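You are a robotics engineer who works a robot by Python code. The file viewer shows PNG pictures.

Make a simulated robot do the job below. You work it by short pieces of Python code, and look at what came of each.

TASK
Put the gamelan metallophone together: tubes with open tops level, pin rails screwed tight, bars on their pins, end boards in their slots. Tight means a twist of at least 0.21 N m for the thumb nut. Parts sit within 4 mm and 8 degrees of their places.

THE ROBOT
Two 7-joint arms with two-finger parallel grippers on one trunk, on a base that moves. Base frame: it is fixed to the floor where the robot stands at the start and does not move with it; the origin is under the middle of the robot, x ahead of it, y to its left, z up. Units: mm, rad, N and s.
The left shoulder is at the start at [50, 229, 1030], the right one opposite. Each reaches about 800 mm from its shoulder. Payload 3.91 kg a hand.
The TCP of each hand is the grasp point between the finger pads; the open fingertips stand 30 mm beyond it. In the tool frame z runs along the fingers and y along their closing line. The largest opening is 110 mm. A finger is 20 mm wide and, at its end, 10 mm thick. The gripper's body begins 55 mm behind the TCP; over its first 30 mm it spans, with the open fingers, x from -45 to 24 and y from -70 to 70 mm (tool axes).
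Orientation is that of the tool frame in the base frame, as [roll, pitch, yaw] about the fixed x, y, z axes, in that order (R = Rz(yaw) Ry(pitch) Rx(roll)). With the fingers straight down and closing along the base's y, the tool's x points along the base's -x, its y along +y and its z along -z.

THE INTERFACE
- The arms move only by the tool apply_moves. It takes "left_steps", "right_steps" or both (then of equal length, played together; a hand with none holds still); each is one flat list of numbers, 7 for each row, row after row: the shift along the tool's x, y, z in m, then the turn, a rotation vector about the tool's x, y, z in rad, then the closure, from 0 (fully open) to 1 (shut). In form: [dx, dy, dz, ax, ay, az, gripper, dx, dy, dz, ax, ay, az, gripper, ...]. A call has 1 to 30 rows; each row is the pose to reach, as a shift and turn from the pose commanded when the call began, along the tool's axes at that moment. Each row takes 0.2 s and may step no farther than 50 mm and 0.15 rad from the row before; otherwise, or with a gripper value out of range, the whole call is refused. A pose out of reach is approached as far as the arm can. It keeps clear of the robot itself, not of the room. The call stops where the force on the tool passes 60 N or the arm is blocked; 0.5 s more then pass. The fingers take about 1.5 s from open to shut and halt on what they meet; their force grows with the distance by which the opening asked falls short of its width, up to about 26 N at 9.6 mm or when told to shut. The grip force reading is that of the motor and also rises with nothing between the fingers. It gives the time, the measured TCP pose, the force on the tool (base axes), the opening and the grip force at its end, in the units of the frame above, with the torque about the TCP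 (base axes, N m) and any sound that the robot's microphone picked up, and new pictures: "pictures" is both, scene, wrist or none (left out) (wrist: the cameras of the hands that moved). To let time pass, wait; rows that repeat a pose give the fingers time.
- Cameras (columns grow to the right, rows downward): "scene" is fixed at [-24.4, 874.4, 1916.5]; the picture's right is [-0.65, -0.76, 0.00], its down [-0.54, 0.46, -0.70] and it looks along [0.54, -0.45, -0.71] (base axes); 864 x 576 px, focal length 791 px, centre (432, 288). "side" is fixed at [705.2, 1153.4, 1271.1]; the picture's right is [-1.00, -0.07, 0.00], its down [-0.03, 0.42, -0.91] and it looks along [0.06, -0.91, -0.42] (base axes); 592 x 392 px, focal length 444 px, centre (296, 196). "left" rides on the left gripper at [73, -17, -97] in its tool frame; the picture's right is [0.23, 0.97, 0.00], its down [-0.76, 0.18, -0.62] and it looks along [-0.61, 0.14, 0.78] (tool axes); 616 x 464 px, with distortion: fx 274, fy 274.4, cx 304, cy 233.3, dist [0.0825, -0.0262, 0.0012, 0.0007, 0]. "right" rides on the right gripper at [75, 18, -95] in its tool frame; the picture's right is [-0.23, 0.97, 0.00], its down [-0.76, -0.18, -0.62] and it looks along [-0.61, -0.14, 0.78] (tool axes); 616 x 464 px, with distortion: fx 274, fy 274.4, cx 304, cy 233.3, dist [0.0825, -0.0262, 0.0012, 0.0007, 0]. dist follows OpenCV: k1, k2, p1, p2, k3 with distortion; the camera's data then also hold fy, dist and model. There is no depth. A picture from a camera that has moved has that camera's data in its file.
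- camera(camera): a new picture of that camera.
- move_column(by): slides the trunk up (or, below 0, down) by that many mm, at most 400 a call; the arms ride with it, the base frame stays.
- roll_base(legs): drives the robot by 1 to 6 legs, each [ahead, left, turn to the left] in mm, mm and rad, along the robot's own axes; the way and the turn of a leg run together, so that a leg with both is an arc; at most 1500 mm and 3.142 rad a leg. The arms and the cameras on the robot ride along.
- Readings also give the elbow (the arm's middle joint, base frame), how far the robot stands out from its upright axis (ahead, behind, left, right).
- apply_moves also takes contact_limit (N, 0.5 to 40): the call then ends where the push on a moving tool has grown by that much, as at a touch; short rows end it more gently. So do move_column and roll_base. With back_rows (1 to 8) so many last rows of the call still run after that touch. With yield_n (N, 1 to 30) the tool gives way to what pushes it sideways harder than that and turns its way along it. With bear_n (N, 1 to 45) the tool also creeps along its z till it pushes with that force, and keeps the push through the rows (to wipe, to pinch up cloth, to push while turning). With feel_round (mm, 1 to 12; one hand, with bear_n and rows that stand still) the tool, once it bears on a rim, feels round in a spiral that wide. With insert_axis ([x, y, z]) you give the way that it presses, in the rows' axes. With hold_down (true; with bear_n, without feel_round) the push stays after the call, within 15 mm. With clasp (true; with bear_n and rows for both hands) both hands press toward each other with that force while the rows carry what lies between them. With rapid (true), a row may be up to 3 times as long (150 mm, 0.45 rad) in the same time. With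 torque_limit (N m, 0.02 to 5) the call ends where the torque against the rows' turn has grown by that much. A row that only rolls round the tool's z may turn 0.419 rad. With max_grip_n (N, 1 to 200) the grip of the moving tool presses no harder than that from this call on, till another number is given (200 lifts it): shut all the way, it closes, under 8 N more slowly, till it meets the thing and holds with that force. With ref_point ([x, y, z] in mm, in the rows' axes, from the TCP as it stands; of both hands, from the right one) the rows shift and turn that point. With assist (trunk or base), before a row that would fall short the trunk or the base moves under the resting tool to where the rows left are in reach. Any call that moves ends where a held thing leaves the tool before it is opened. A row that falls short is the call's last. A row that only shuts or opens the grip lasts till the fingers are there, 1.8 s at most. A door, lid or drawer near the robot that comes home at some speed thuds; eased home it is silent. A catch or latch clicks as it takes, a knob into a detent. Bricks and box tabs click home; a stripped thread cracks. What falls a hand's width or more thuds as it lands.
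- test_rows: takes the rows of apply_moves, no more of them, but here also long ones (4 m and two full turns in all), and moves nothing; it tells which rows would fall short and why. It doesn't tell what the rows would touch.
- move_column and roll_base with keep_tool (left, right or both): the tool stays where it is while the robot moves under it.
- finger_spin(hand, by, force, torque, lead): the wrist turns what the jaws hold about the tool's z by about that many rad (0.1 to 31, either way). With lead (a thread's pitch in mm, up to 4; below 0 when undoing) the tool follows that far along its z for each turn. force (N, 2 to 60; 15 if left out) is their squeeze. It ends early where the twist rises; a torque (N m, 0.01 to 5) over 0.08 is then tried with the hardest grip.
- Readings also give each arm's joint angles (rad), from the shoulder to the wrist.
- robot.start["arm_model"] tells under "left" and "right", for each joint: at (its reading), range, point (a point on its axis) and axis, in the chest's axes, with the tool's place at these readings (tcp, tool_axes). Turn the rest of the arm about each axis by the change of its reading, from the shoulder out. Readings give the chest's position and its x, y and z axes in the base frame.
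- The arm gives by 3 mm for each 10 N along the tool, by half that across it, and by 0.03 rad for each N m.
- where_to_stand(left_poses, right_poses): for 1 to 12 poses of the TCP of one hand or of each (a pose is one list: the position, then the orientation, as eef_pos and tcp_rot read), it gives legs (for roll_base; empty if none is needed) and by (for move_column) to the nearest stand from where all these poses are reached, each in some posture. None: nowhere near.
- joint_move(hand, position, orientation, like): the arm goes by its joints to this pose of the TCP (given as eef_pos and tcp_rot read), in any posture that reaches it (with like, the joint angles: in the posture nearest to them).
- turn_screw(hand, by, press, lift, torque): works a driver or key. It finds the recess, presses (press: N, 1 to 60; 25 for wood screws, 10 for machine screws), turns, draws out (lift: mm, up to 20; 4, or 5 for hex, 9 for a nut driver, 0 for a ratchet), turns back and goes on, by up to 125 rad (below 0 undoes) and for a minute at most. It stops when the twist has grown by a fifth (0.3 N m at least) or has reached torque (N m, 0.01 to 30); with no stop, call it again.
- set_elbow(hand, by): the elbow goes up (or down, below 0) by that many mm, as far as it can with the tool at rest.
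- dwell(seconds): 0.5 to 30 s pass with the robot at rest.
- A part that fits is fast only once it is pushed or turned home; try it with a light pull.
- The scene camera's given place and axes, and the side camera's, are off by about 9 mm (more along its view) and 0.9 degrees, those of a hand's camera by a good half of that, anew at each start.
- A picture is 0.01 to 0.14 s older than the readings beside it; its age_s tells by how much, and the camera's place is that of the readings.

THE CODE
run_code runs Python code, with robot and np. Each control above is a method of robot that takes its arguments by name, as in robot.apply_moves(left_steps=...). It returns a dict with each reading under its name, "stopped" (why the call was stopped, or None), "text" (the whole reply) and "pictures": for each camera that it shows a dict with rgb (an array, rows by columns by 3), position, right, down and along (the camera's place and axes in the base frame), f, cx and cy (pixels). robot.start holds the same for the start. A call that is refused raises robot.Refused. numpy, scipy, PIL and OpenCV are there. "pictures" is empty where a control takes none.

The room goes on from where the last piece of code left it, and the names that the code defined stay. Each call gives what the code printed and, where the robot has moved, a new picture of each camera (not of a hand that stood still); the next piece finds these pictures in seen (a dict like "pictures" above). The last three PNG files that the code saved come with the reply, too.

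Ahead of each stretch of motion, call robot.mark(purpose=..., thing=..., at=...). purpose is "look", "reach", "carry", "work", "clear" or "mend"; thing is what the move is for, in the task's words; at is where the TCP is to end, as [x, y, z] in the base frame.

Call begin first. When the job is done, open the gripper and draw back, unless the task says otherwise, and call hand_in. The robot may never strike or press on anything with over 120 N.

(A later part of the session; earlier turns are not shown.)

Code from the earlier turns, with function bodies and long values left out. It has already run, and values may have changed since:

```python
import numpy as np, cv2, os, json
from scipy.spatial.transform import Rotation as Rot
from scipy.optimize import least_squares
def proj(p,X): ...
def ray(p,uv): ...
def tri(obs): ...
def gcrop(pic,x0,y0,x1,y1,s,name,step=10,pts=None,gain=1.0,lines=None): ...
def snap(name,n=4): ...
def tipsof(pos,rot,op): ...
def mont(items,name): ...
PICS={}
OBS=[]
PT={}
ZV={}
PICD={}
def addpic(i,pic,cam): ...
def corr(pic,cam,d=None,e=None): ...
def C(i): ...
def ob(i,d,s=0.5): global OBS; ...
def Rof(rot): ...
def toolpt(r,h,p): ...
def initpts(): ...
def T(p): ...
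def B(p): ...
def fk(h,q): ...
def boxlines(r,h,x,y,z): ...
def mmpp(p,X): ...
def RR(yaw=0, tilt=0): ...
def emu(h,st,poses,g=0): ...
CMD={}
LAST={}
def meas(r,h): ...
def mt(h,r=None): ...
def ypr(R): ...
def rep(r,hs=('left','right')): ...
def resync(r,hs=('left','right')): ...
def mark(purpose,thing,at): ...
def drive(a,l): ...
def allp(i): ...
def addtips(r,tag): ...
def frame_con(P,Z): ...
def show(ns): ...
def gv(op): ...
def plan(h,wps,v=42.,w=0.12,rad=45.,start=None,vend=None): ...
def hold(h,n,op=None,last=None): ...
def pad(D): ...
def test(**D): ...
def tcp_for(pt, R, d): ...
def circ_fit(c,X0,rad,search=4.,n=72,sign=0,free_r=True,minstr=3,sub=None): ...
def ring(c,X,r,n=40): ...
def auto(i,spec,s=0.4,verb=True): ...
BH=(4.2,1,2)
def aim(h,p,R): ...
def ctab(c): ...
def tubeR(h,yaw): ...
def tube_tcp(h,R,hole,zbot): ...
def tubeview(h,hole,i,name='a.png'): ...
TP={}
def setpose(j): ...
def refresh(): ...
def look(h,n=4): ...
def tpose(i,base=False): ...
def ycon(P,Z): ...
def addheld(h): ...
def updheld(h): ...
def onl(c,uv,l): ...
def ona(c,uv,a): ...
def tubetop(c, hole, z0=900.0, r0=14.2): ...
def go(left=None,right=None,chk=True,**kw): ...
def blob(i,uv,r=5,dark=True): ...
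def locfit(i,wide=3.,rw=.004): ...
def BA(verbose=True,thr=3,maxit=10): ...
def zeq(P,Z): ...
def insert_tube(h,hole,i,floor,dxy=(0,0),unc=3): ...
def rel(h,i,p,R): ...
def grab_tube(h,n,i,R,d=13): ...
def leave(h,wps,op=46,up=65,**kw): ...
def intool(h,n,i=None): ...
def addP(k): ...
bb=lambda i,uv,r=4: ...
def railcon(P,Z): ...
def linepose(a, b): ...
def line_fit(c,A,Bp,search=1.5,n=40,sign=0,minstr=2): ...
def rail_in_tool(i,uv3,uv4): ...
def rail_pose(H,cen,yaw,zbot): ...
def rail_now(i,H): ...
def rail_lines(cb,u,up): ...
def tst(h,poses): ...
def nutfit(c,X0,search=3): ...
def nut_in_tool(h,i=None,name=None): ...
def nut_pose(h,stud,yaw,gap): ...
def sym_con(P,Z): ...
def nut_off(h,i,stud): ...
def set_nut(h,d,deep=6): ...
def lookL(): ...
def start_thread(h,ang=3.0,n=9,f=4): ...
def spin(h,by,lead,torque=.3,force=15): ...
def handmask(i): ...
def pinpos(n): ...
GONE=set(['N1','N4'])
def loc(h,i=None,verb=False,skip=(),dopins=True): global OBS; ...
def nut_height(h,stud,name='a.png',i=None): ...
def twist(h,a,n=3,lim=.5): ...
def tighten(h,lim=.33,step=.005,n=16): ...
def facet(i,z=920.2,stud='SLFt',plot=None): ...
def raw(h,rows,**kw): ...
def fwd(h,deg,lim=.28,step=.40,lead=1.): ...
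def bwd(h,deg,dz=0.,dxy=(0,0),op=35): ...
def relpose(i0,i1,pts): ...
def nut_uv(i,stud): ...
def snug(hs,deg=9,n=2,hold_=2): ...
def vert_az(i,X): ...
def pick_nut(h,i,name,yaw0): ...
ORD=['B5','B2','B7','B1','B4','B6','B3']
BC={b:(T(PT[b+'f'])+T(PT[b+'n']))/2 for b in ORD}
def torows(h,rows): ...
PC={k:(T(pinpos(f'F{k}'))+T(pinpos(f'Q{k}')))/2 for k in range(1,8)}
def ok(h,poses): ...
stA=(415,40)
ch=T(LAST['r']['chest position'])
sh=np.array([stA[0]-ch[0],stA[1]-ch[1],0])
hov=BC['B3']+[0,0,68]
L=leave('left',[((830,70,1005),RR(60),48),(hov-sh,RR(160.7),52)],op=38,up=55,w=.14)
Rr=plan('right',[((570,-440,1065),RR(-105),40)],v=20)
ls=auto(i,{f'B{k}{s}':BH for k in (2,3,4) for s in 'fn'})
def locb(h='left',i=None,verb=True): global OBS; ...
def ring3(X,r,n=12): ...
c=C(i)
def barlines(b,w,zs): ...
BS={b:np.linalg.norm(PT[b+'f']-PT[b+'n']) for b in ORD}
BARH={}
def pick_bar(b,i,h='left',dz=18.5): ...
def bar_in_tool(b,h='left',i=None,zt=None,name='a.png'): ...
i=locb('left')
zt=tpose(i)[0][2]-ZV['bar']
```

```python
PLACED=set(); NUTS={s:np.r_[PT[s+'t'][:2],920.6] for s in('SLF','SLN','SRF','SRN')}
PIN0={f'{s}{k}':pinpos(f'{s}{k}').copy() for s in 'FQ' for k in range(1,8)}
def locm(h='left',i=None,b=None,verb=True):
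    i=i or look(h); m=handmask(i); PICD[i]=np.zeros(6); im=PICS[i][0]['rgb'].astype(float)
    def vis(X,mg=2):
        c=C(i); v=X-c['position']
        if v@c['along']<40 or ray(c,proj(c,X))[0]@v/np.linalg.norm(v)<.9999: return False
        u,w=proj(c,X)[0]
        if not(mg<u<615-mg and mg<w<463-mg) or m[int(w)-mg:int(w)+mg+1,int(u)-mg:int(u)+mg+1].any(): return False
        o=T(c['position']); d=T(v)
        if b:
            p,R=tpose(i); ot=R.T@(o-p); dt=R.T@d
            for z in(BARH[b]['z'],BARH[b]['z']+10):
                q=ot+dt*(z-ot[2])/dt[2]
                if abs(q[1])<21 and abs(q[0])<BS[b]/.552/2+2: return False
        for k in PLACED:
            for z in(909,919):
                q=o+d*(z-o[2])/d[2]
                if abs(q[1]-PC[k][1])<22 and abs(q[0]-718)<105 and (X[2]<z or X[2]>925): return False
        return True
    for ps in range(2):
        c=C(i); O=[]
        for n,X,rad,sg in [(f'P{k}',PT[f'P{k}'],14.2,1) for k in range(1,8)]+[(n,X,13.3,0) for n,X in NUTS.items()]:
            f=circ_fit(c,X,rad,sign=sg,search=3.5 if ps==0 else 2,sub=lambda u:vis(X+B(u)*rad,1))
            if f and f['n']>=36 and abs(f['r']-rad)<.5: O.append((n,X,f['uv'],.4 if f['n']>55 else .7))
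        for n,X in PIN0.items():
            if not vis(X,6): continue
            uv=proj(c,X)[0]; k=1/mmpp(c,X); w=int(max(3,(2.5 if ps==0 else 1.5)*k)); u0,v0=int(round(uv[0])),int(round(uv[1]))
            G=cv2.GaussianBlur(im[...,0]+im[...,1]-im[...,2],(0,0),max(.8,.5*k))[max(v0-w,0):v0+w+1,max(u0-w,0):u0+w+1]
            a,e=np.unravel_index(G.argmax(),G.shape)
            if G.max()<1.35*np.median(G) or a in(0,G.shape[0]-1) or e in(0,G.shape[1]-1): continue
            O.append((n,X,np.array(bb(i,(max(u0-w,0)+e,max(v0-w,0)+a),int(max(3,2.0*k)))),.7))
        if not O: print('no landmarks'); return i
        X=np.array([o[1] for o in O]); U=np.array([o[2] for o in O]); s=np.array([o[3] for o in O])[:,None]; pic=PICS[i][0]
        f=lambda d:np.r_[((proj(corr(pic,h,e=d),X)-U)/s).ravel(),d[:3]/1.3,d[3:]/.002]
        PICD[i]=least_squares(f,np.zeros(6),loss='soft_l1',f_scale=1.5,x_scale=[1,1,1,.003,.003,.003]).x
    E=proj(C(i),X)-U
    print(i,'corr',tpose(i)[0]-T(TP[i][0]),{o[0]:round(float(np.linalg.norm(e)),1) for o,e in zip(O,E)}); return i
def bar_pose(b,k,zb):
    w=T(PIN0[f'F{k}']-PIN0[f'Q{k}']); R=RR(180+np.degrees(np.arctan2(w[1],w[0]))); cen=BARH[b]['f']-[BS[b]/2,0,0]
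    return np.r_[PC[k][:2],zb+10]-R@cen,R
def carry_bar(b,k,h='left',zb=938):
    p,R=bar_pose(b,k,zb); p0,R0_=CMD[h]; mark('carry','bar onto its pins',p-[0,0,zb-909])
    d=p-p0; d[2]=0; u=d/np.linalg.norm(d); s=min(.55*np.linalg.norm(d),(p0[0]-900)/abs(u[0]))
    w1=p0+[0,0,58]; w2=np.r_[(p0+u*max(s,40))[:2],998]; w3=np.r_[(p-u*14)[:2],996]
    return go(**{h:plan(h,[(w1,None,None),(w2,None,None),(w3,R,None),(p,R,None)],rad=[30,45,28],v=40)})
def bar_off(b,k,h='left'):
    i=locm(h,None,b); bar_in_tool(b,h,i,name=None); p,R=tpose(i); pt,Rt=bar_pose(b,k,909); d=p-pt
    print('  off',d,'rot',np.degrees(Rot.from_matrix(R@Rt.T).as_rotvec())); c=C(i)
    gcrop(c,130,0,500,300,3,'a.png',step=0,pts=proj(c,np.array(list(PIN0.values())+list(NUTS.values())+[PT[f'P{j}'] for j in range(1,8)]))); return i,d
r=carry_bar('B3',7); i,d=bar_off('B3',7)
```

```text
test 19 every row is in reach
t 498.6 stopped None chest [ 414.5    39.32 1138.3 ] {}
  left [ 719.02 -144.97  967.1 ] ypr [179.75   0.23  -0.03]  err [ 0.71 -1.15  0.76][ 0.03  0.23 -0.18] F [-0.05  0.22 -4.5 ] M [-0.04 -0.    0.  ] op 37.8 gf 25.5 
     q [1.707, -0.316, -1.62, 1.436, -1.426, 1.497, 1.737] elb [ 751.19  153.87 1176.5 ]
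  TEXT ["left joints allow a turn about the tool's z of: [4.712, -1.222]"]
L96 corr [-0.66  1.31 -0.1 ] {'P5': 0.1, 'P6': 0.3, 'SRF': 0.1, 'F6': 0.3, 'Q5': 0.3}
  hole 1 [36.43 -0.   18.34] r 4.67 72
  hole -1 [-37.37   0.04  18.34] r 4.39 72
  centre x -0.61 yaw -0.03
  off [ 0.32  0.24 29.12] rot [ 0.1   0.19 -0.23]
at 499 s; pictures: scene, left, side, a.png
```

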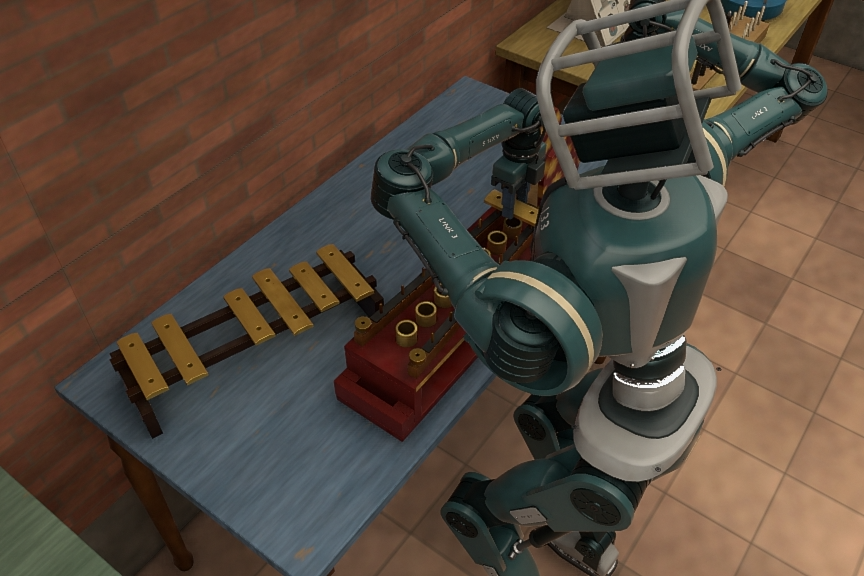

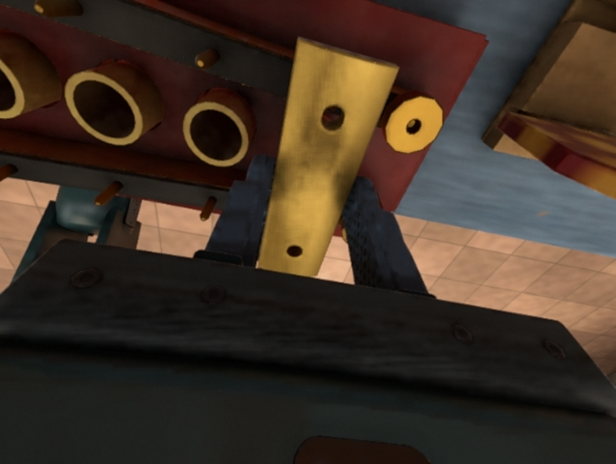

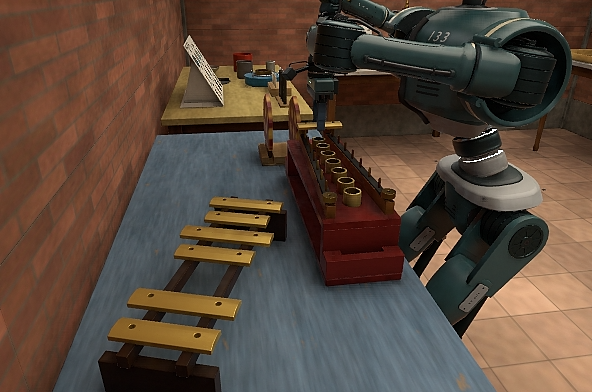

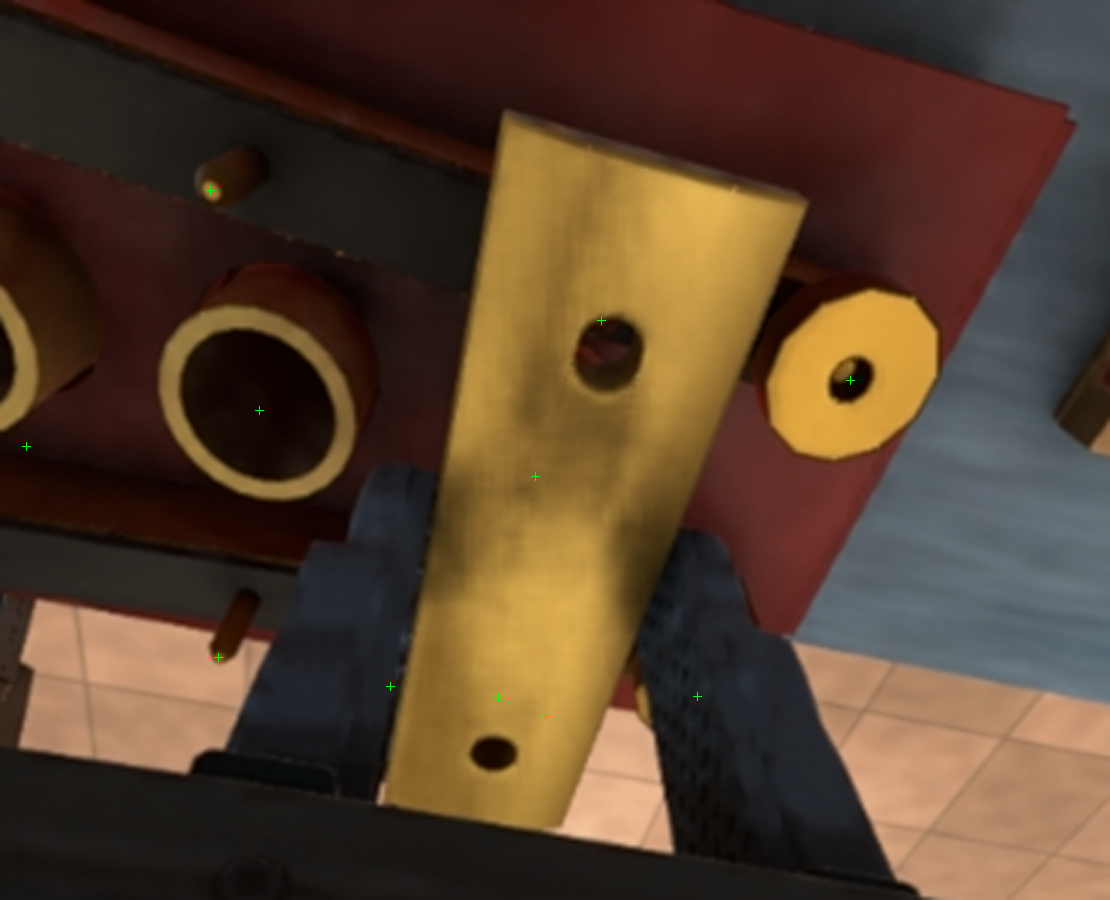

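```python
def set_bar(b,k,i,d,h='left'):
    pt,Rt=bar_pose(b,k,909); p,R=rel(h,i,pt,Rt); pc,Rc=CMD[h]
    zs=[d[2]-1.5,d[2]-5]+list(np.arange(d[2]-9,3,-4.5))+[1.5,0,-1.2,-2.4]
    r=go(**{h:[(p+[0,0,z],R,1.) for z in zs]},contact_limit=4); return bar_off(b,k,h)
i,d=set_bar('B3',7,i,d)
```

```text
test 10 every row is in reach
t 501.1 stopped stopped in row 10 (left hand): the force on the tool changed by as much as was asked; the commanded pose now lies on the row's line, as far along as the tool got chest [ 414.5    39.32 1138.3 ] {}
  left [ 718.17 -144.66  938.2 ] ypr [-179.91   -0.17   -0.15]  err [ 0.18 -0.61  0.  ][ 0.25  0.02 -0.07] F [ 0.45  0.61 -2.4 ] M [-0.01 -0.05 -0.02] op 37.8 gf 26.2 
     q [1.665, -0.326, -1.674, 1.436, -1.464, 1.452, 1.752] elb [ 749.59  151.47 1162.7 ]
  TEXT ["left joints allow a turn about the tool's z of: [4.712, -1.222]"]
L97 corr [-0.48  0.76 -0.36] {'P5': 0.1, 'P6': 0.3, 'SRF': 0.1, 'F6': 0.3}
  hole 1 [36.42  0.08 18.33] r 4.75 72
  hole -1 [-37.51   0.01  18.33] r 4.48 58
  centre x -0.62 yaw 0.05
  off [-0.31 -0.9   1.14] rot [ 0.13 -0.08  0.22]
at 501 s; pictures: scene, left, side, a.png
```

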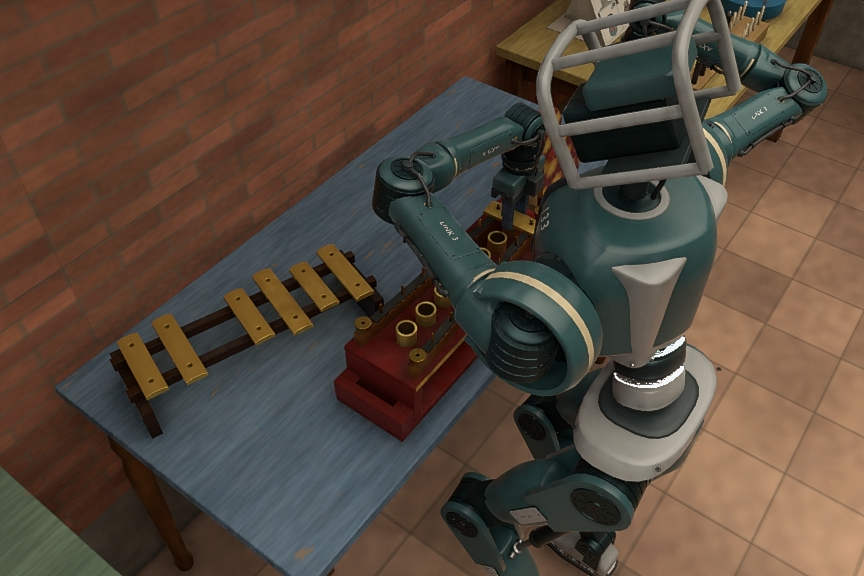

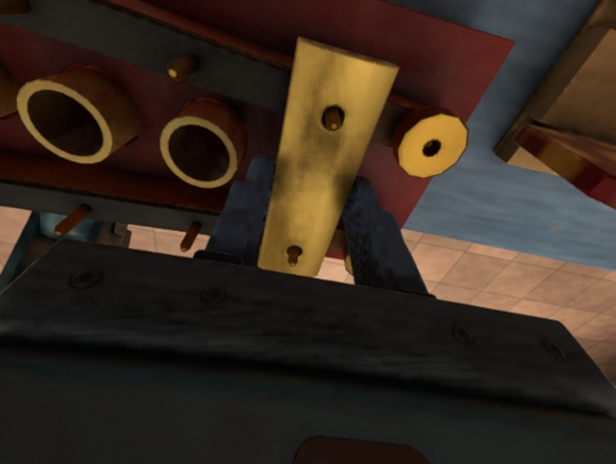

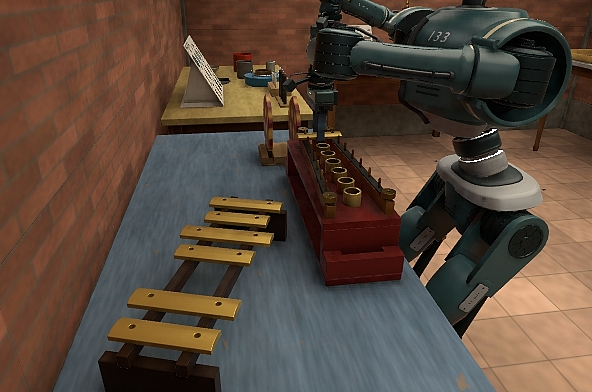

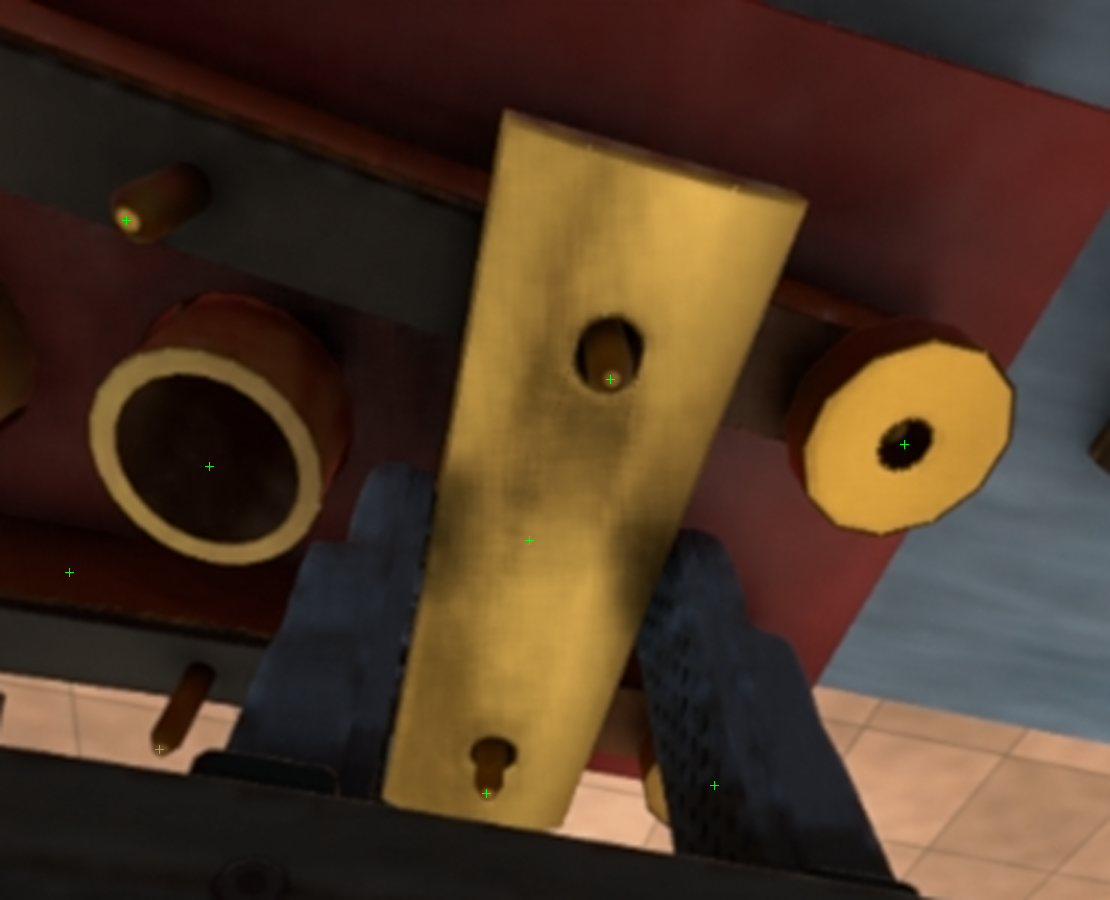

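```python
def to_bar(b,h='left',sh=np.zeros(3),up=50):
    hov=BC[b]+[0,0,62]; mark('reach','next bar',hov); hov=hov-sh; p0=CMD[h][0]; d=hov-p0; d[2]=0; u=d/np.linalg.norm(d)
    w=np.r_[(hov-u*min(70,.4*np.linalg.norm(d)))[:2],975]
    o=hold(h,2,44); rows=o+plan(h,[(p0+[0,0,up],None,45),(w,RR(164),52),(hov,RR(160.7),52)],start=o[-1],rad=[22,45])
    return go(**{h:rows})
PLACED.add(7); r=to_bar('B6'); i=locb('left')
v=T(PT['B6f'])-T(PT['B6n']); print(tpose(i)[0]-BC['B6'],ypr(tpose(i)[1]))
```

```text
test 15 every row is in reach
t 504.8 stopped None chest [ 414.3    39.37 1138.3 ] {}
  left [948.98 177.6  921.5 ] ypr [160.84  -0.06  -0.32]  err [ 0.64  0.42 -1.21][ 0.28 -0.16  0.14] F [-0.12 -0.07  0.4 ] M [-0.01 -0.01  0.  ] op 52.8 gf 0.1 
     q [1.59, 0.49, -1.677, 1.398, -1.543, 1.478, 0.567] elb [ 745.54  398.74 1138.6 ]
  TEXT ["left joints allow a turn about the tool's z of: [3.491, -2.443]"]
L98 corr [-1.1  -0.29  1.24] {'B4n': 0.1, 'B6f': 0.3, 'B6n': 0.0, 'B7f': 0.4}
[-0.36 -0.78 62.89] [160.71  -0.07  -0.29]
at 505 s; pictures: scene, left, side
```

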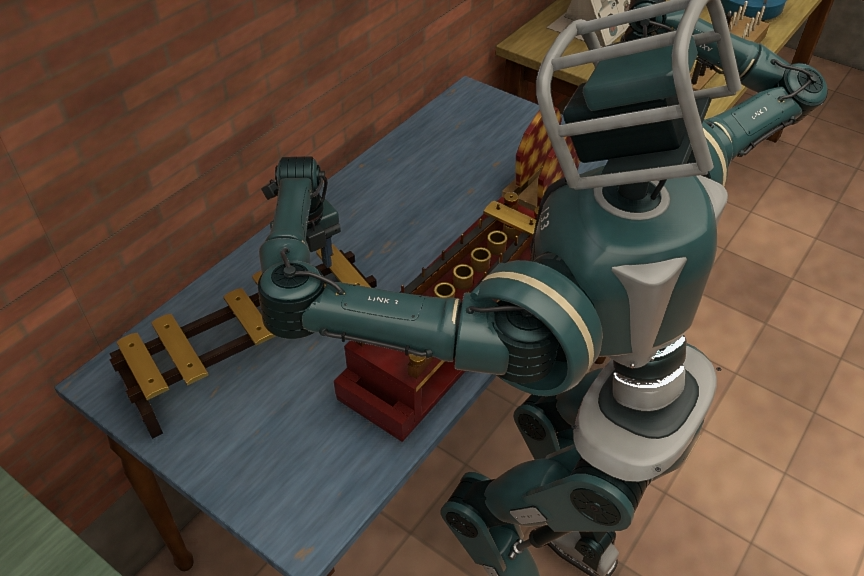

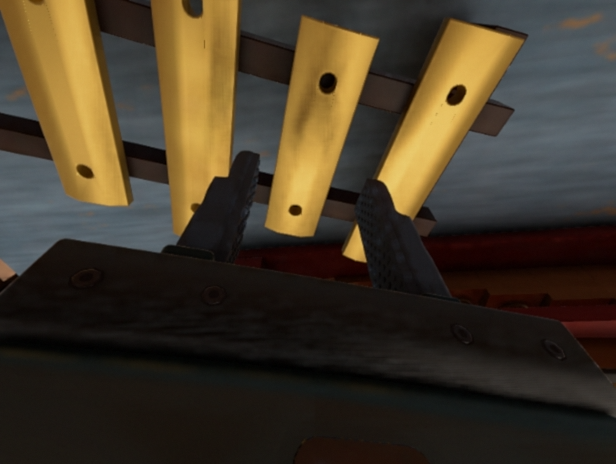

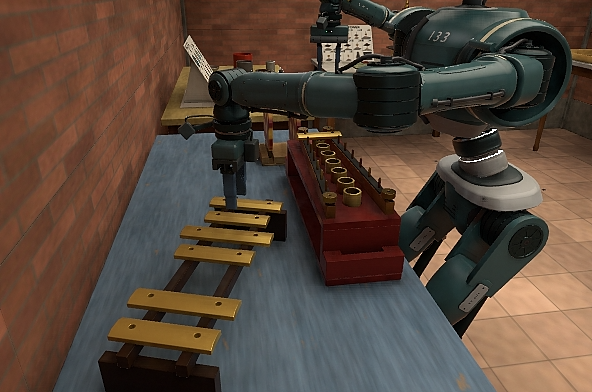

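```python
def fetch_bar(b,k,i):
    pick_bar(b,i); i=locb('left'); zt=tpose(i)[0][2]-ZV['bar']; print('grip depth',zt); bar_in_tool(b,i=i,zt=float(np.clip(zt,17,20)),name=None)
    assert 36<LAST['r']['left_opening']<39.5 and abs(BARH[b]['f'][0]-BS[b]/2)<3
    carry_bar(b,k); return bar_off(b,k)
i,d=fetch_bar('B6',6,i)
```

```text
test 6 every row is in reach
t 506.7 stopped None chest [ 414.3    39.37 1138.3 ] {}
  left [948.11 176.98 878.7 ] ypr [160.79   0.23   0.15]  err [-0.59 -0.98  0.37][0.18 0.11 0.06] F [-0.34  0.29  0.5 ] M [-0.07 -0.04 -0.02] op 37.6 gf 26.0 
     q [1.515, 0.48, -1.703, 1.367, -1.585, 1.408, 0.555] elb [ 748.3   396.53 1121.5 ]
  TEXT ["left joints allow a turn about the tool's z of: [3.491, -2.443]"]
L99 corr [-0.29 -0.09  0.58] {'B4n': 0.1, 'B7f': 0.1}
grip depth 19.35286479862043
  hole 1 [39.79  0.21 19.35] r 4.71 72
  hole -1 [-39.82   0.03  19.35] r 4.57 72
  centre x -0.1 yaw 0.13
test 13 every row is in reach
t 509.9 stopped None chest [ 414.5    39.32 1138.2 ] {}
  left [717.04 -88.45 966.  ] ypr [179.92  -0.06  -0.21]  err [-0.92 -0.59 -1.35][ 0.21 -0.06 -0.02] F [-0.29  0.07 -3.7 ] M [ 0.02 -0.01 -0.01] op 37.9 gf 26.1 
     q [1.728, -0.141, -1.632, 1.672, -1.422, 1.478, 1.798] elb [ 765.01  205.05 1184.3 ]
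  TEXT ["left joints allow a turn about the tool's z of: [4.712, -1.222]"]
L100 corr [-0.66  0.48  0.23] {'P4': 0.1, 'P5': 0.1, 'SRF': 0.0, 'F5': 0.2}
  hole 1 [39.87  0.12 19.35] r 4.71 72
  hole -1 [-39.89  -0.02  19.35] r 4.4 72
  centre x -0.03 yaw 0.11
  off [-1.37 -0.56 28.55] rot [ 0.26 -0.04  0.01]
at 510 s; pictures: scene, left, side, a.png
```

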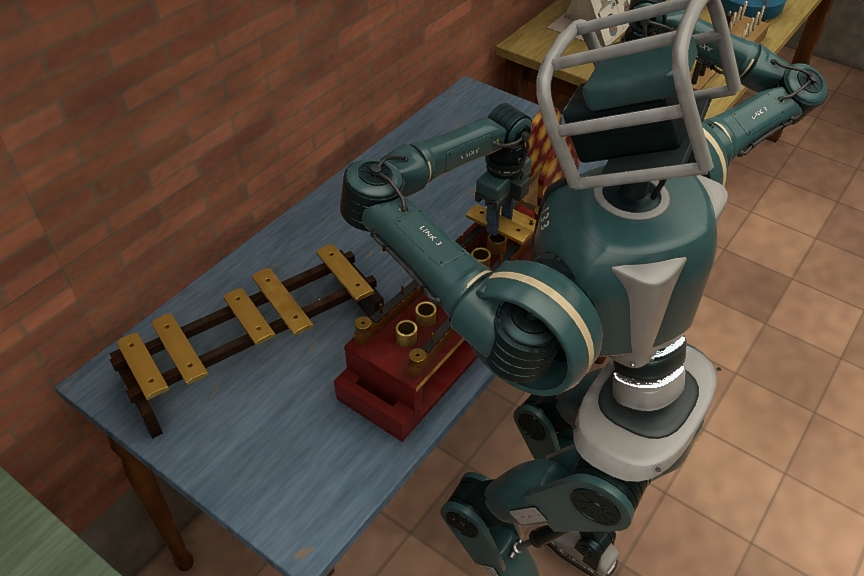

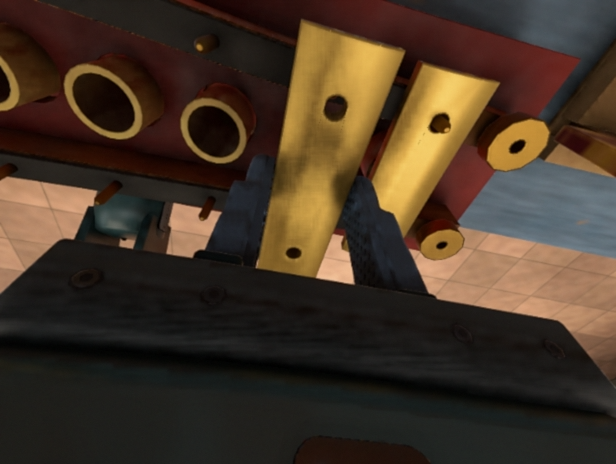

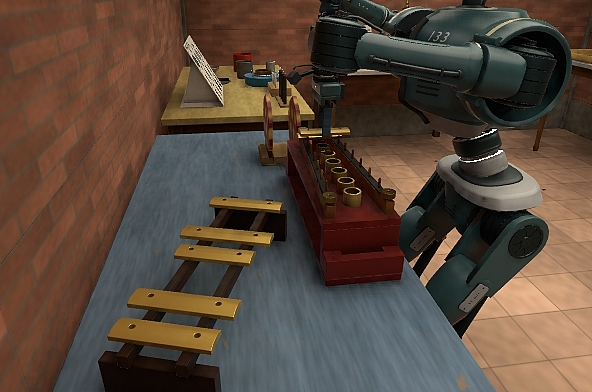

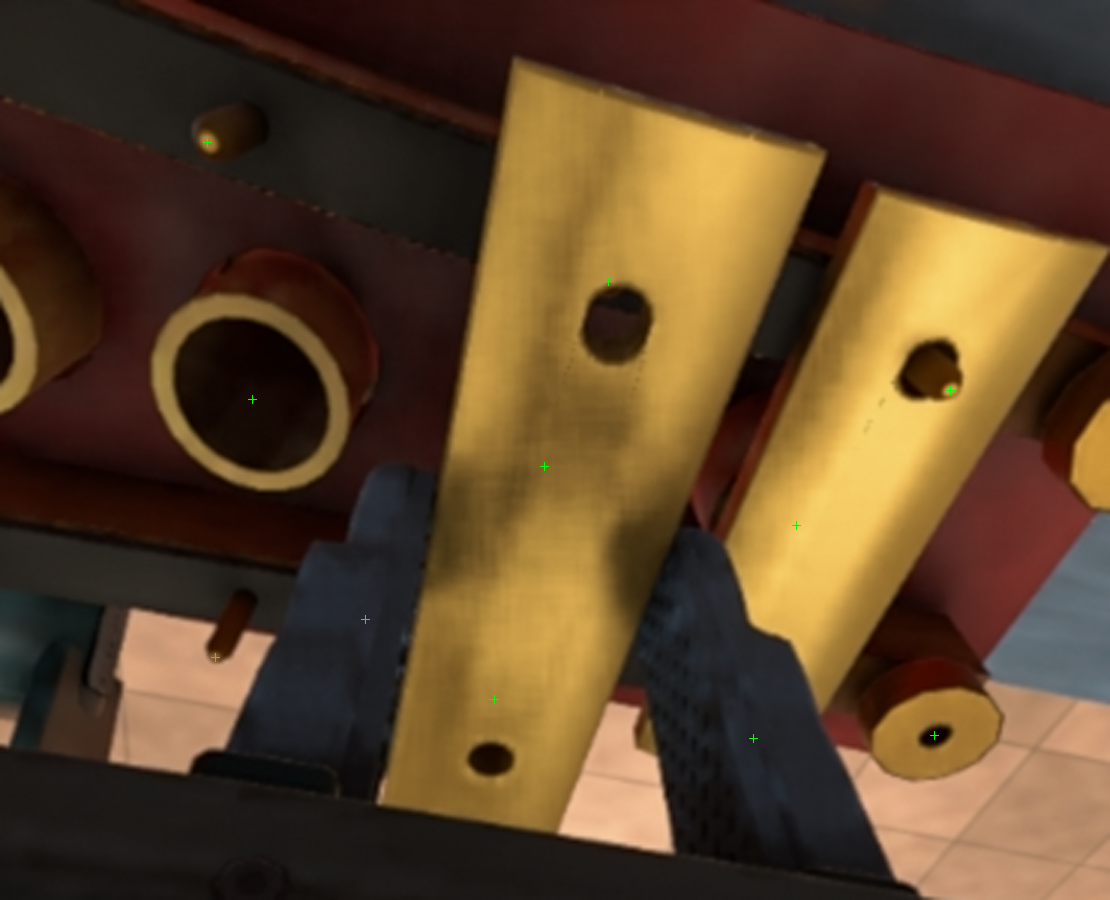

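```python
i,d=set_bar('B6',6,i,d)
```

```text
test 10 every row is in reach
t 512.5 stopped stopped in row 10 (left hand): the force on the tool changed by as much as was asked; the commanded pose now lies on the row's line, as far along as the tool got chest [ 414.4    39.35 1138.2 ] {}
  left [719.35 -86.12 940.  ] ypr [179.86  -0.    -0.09]  err [0.01 1.18 0.  ][ 0.35 -0.04 -0.07] F [ 0.07  0.29 -2.7 ] M [ 0.   -0.03 -0.06] op 37.9 gf 25.8 
     q [1.684, -0.141, -1.684, 1.674, -1.47, 1.433, 1.796] elb [ 764.12  207.33 1169.1 ]
  TEXT ["left joints allow a turn about the tool's z of: [4.712, -1.222]"]
L101 corr [-0.89  0.13 -0.47] {'P4': 0.1, 'P5': 0.0, 'SRF': 0.0, 'F5': 0.3}
  hole 1 [39.86  0.12 19.35] r 4.75 57
  hole -1 [-40.03   0.08  19.35] r 4.46 59
  centre x -0.04 yaw 0.03
  off [0.66 0.57 0.97] rot [ 0.05  0.05 -0.08]
at 513 s; pictures: scene, left, side, a.png
```

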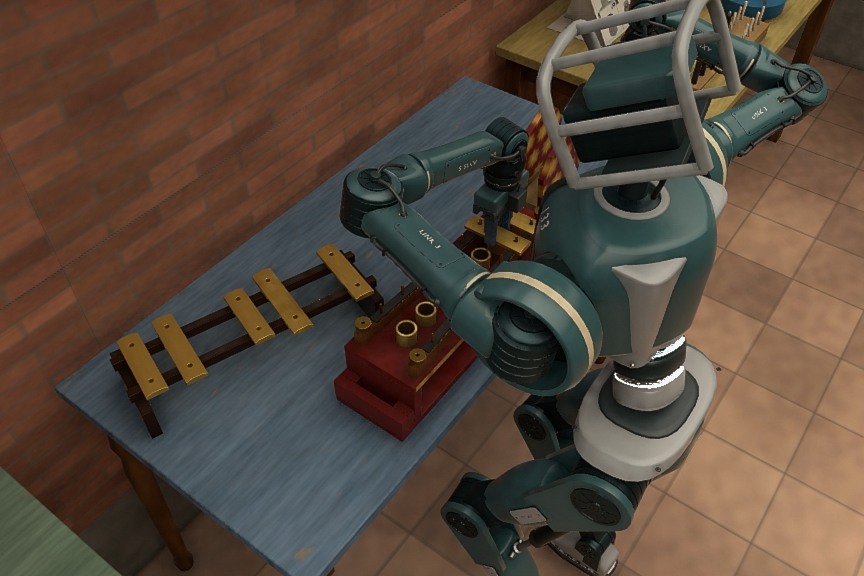

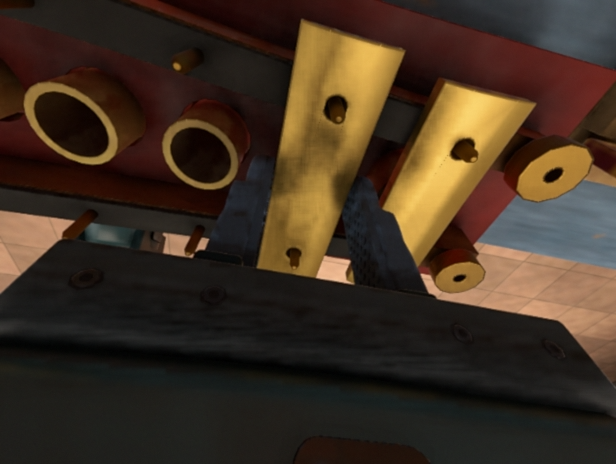

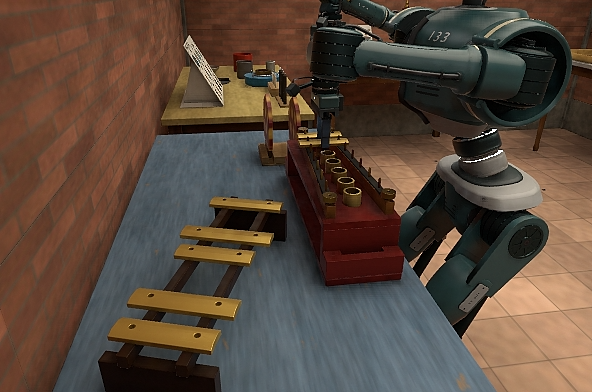

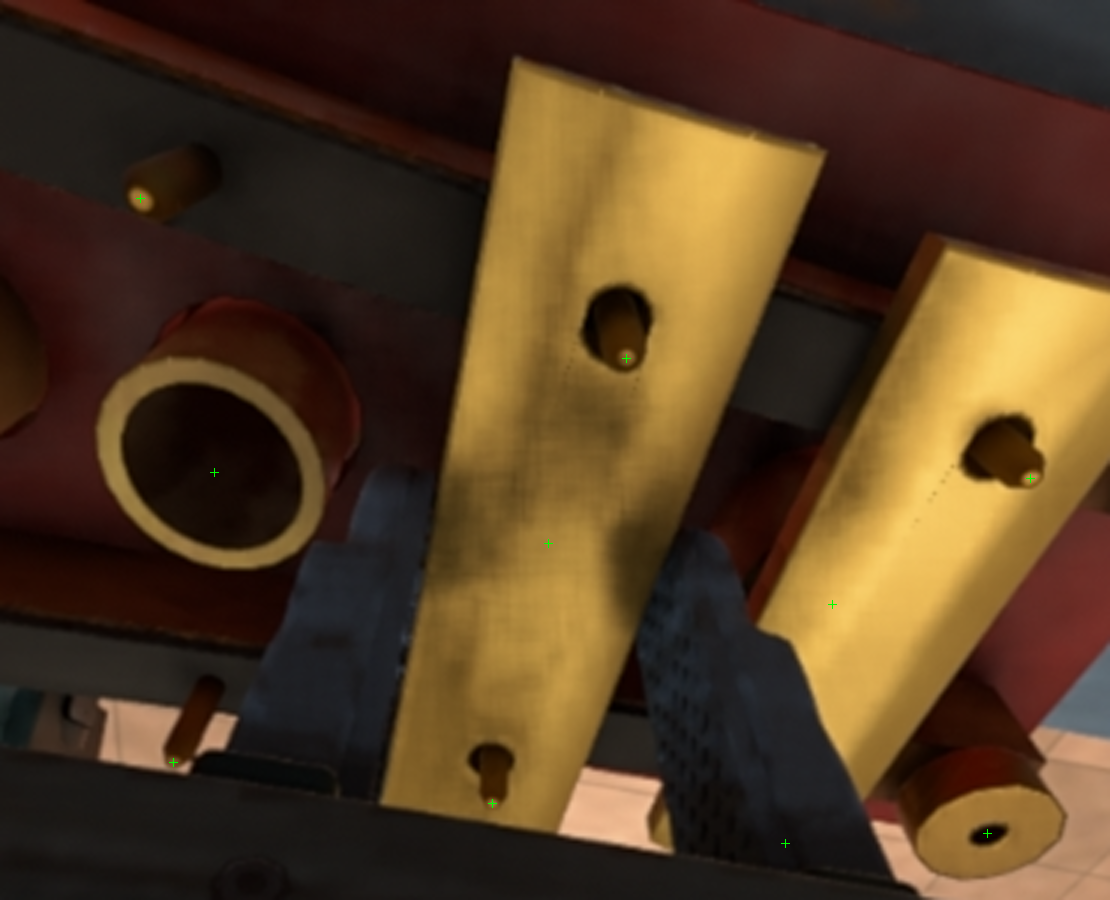

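```python
PLACED.add(6); r=to_bar('B4'); i=locb('left'); e=tpose(i)[0]-BC['B4']; print(e); assert np.hypot(*e[:2])<6
i,d=fetch_bar('B4',5,i)
```

```text
test 17 every row is in reach
t 516.8 stopped None chest [ 414.3    39.37 1138.2 ] {}
  left [992.37 301.08 923.5 ] ypr [160.5    0.11  -0.03]  err [ 0.41 -0.43  0.77][ 0.07  0.1  -0.2 ] F [-0.17 -0.27  0.1 ] M [-0.03 -0.03  0.  ] op 51.9 gf 0.1 
     q [1.576, 0.639, -1.662, 1.185, -1.536, 1.492, 0.202] elb [ 724.07  437.41 1137.3 ]
  TEXT ["left joints allow a turn about the tool's z of: [3.142, -2.793]"]
L102 corr [-1.02  0.2   0.3 ] {'B2n': 0.1, 'B4f': 0.3, 'B4n': 0.2, 'B5f': 0.3, 'B7n': 0.1}
[-0.78 -0.6  63.4 ]
test 6 every row is in reach
t 518.5 stopped None chest [ 414.82   38.94 1135.6 ] {}
  left [993.87 301.75 878.4 ] ypr [160.61   0.11  -0.15]  err [ 1.13 -0.37  0.57][ 0.32  0.13 -0.28] F [0.33 0.95 0.7 ] M [-0.12 -0.12  0.01] op 37.8 gf 26.0 
     q [1.525, 0.62, -1.721, 1.154, -1.538, 1.396, 0.195] elb [ 728.34  432.07 1117.9 ]
  TEXT ["left joints allow a turn about the tool's z of: [3.142, -2.793]"]
L103 corr [-0.96 -0.35  0.86] {'B2n': 0.1, 'B5f': 0.1}
grip depth 18.11290622476372
  hole 1 [42.69  0.12 18.11] r 4.74 72
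  hole -1 [-43.07   0.05  18.11] r 4.56 72
  centre x -0.34 yaw 0.05
test 15 every row is in reach
t 522.0 stopped None chest [ 414.91   38.92 1136.1 ] {}
  left [718.79 -32.72 965.4 ] ypr [179.92   0.17  -0.21]  err [ 0.37 -0.64 -0.71][ 0.21  0.17 -0.  ] F [-0.44  0.72 -4.2 ] M [ 0.01 -0.02  0.  ] op 37.8 gf 26.3 
     q [1.742, 0.037, -1.646, 1.868, -1.424, 1.459, 1.815] elb [ 770.67  261.7  1186.8 ]
  TEXT ["left joints allow a turn about the tool's z of: [4.712, -1.222]"]
L104 corr [-0.07  0.53  0.1 ] {'P3': 0.2, 'P4': 0.0, 'F4': 0.6}
  hole 1 [42.75 -0.01 18.11] r 4.72 72
  hole -1 [-43.14  -0.05  18.11] r 4.37 72
  centre x -0.28 yaw 0.03
  off [-0.18 -0.77 28.57] rot [0.17 0.13 0.11]
at 522 s; pictures: scene, left, side, a.png
```

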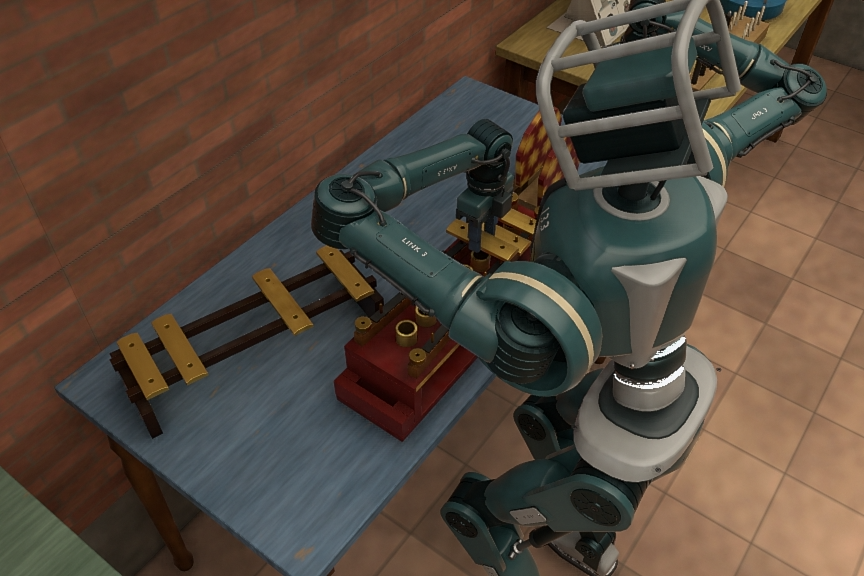

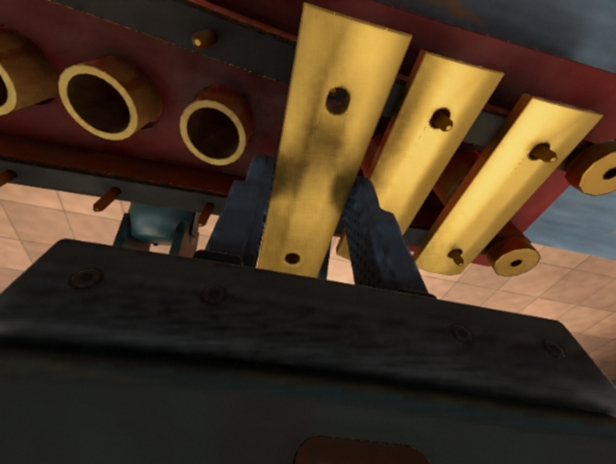

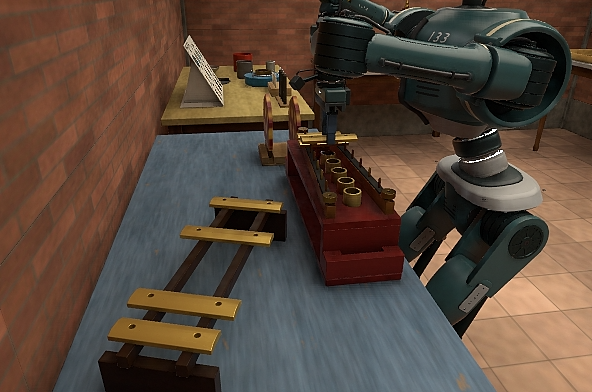

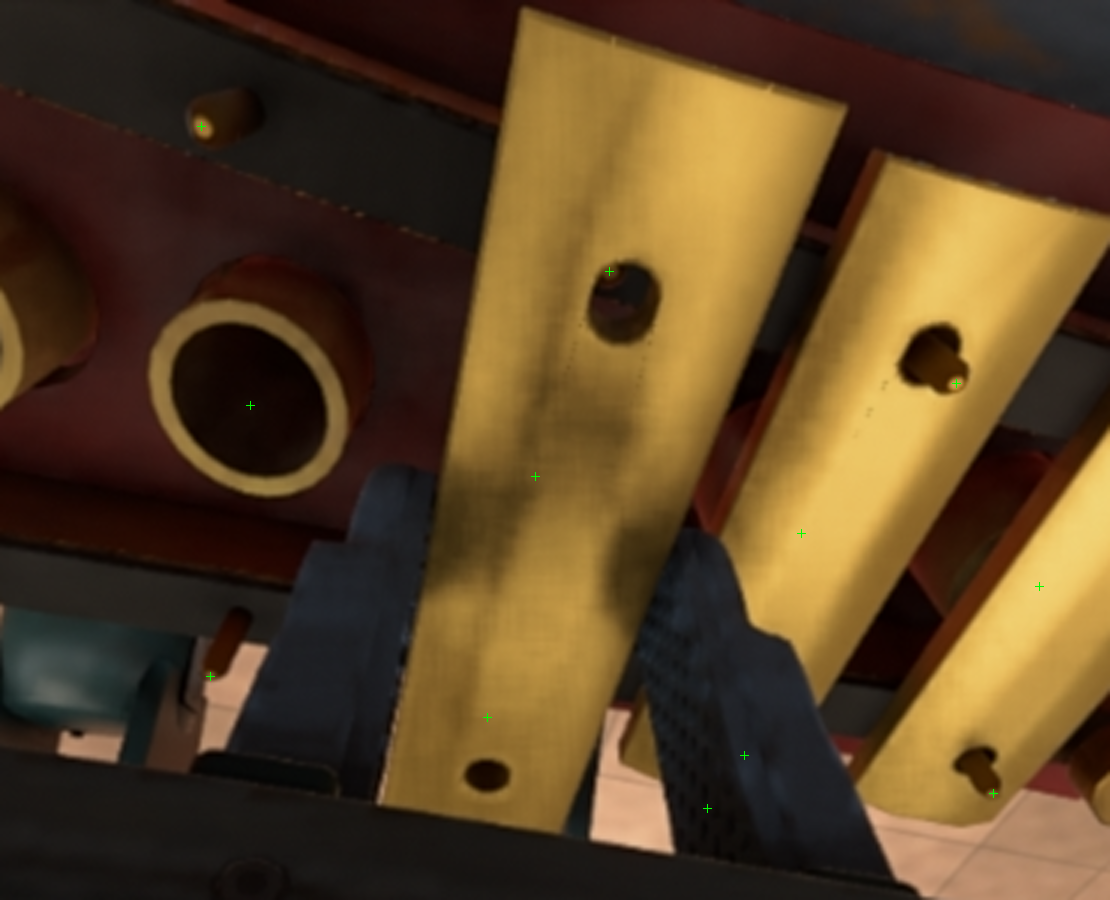

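```python
i,d=set_bar('B4',5,i,d)
```

```text
test 10 every row is in reach
t 524.4 stopped stopped in row 10 (left hand): the force on the tool changed by as much as was asked; the commanded pose now lies on the row's line, as far along as the tool got chest [ 414.91   38.92 1136.1 ] {}
  left [718.6  -33.91 937.7 ] ypr [179.92   0.17  -0.32]  err [ 0.01 -2.61  0.  ][0.49 0.3  0.11] F [-0.21 -0.46 -3.4 ] M [-0.01 -0.03  0.  ] op 37.8 gf 26.1 
     q [1.698, 0.031, -1.698, 1.869, -1.482, 1.419, 1.822] elb [ 771.04  261.51 1171.1 ]
  TEXT ["left joints allow a turn about the tool's z of: [4.712, -1.222]"]
L105 corr [-1.08  1.35 -0.06] {'P3': 0.2, 'P4': 0.1, 'F4': 0.5}
  hole 1 [42.66  0.09 18.11] r 4.77 72
  hole -1 [-43.18  -0.01  18.11] r 4.44 58
  centre x -0.37 yaw 0.06
  off [-0.4  -0.21  0.92] rot [0.19 0.1  0.13]
at 524 s; pictures: scene, left, side, a.png
```

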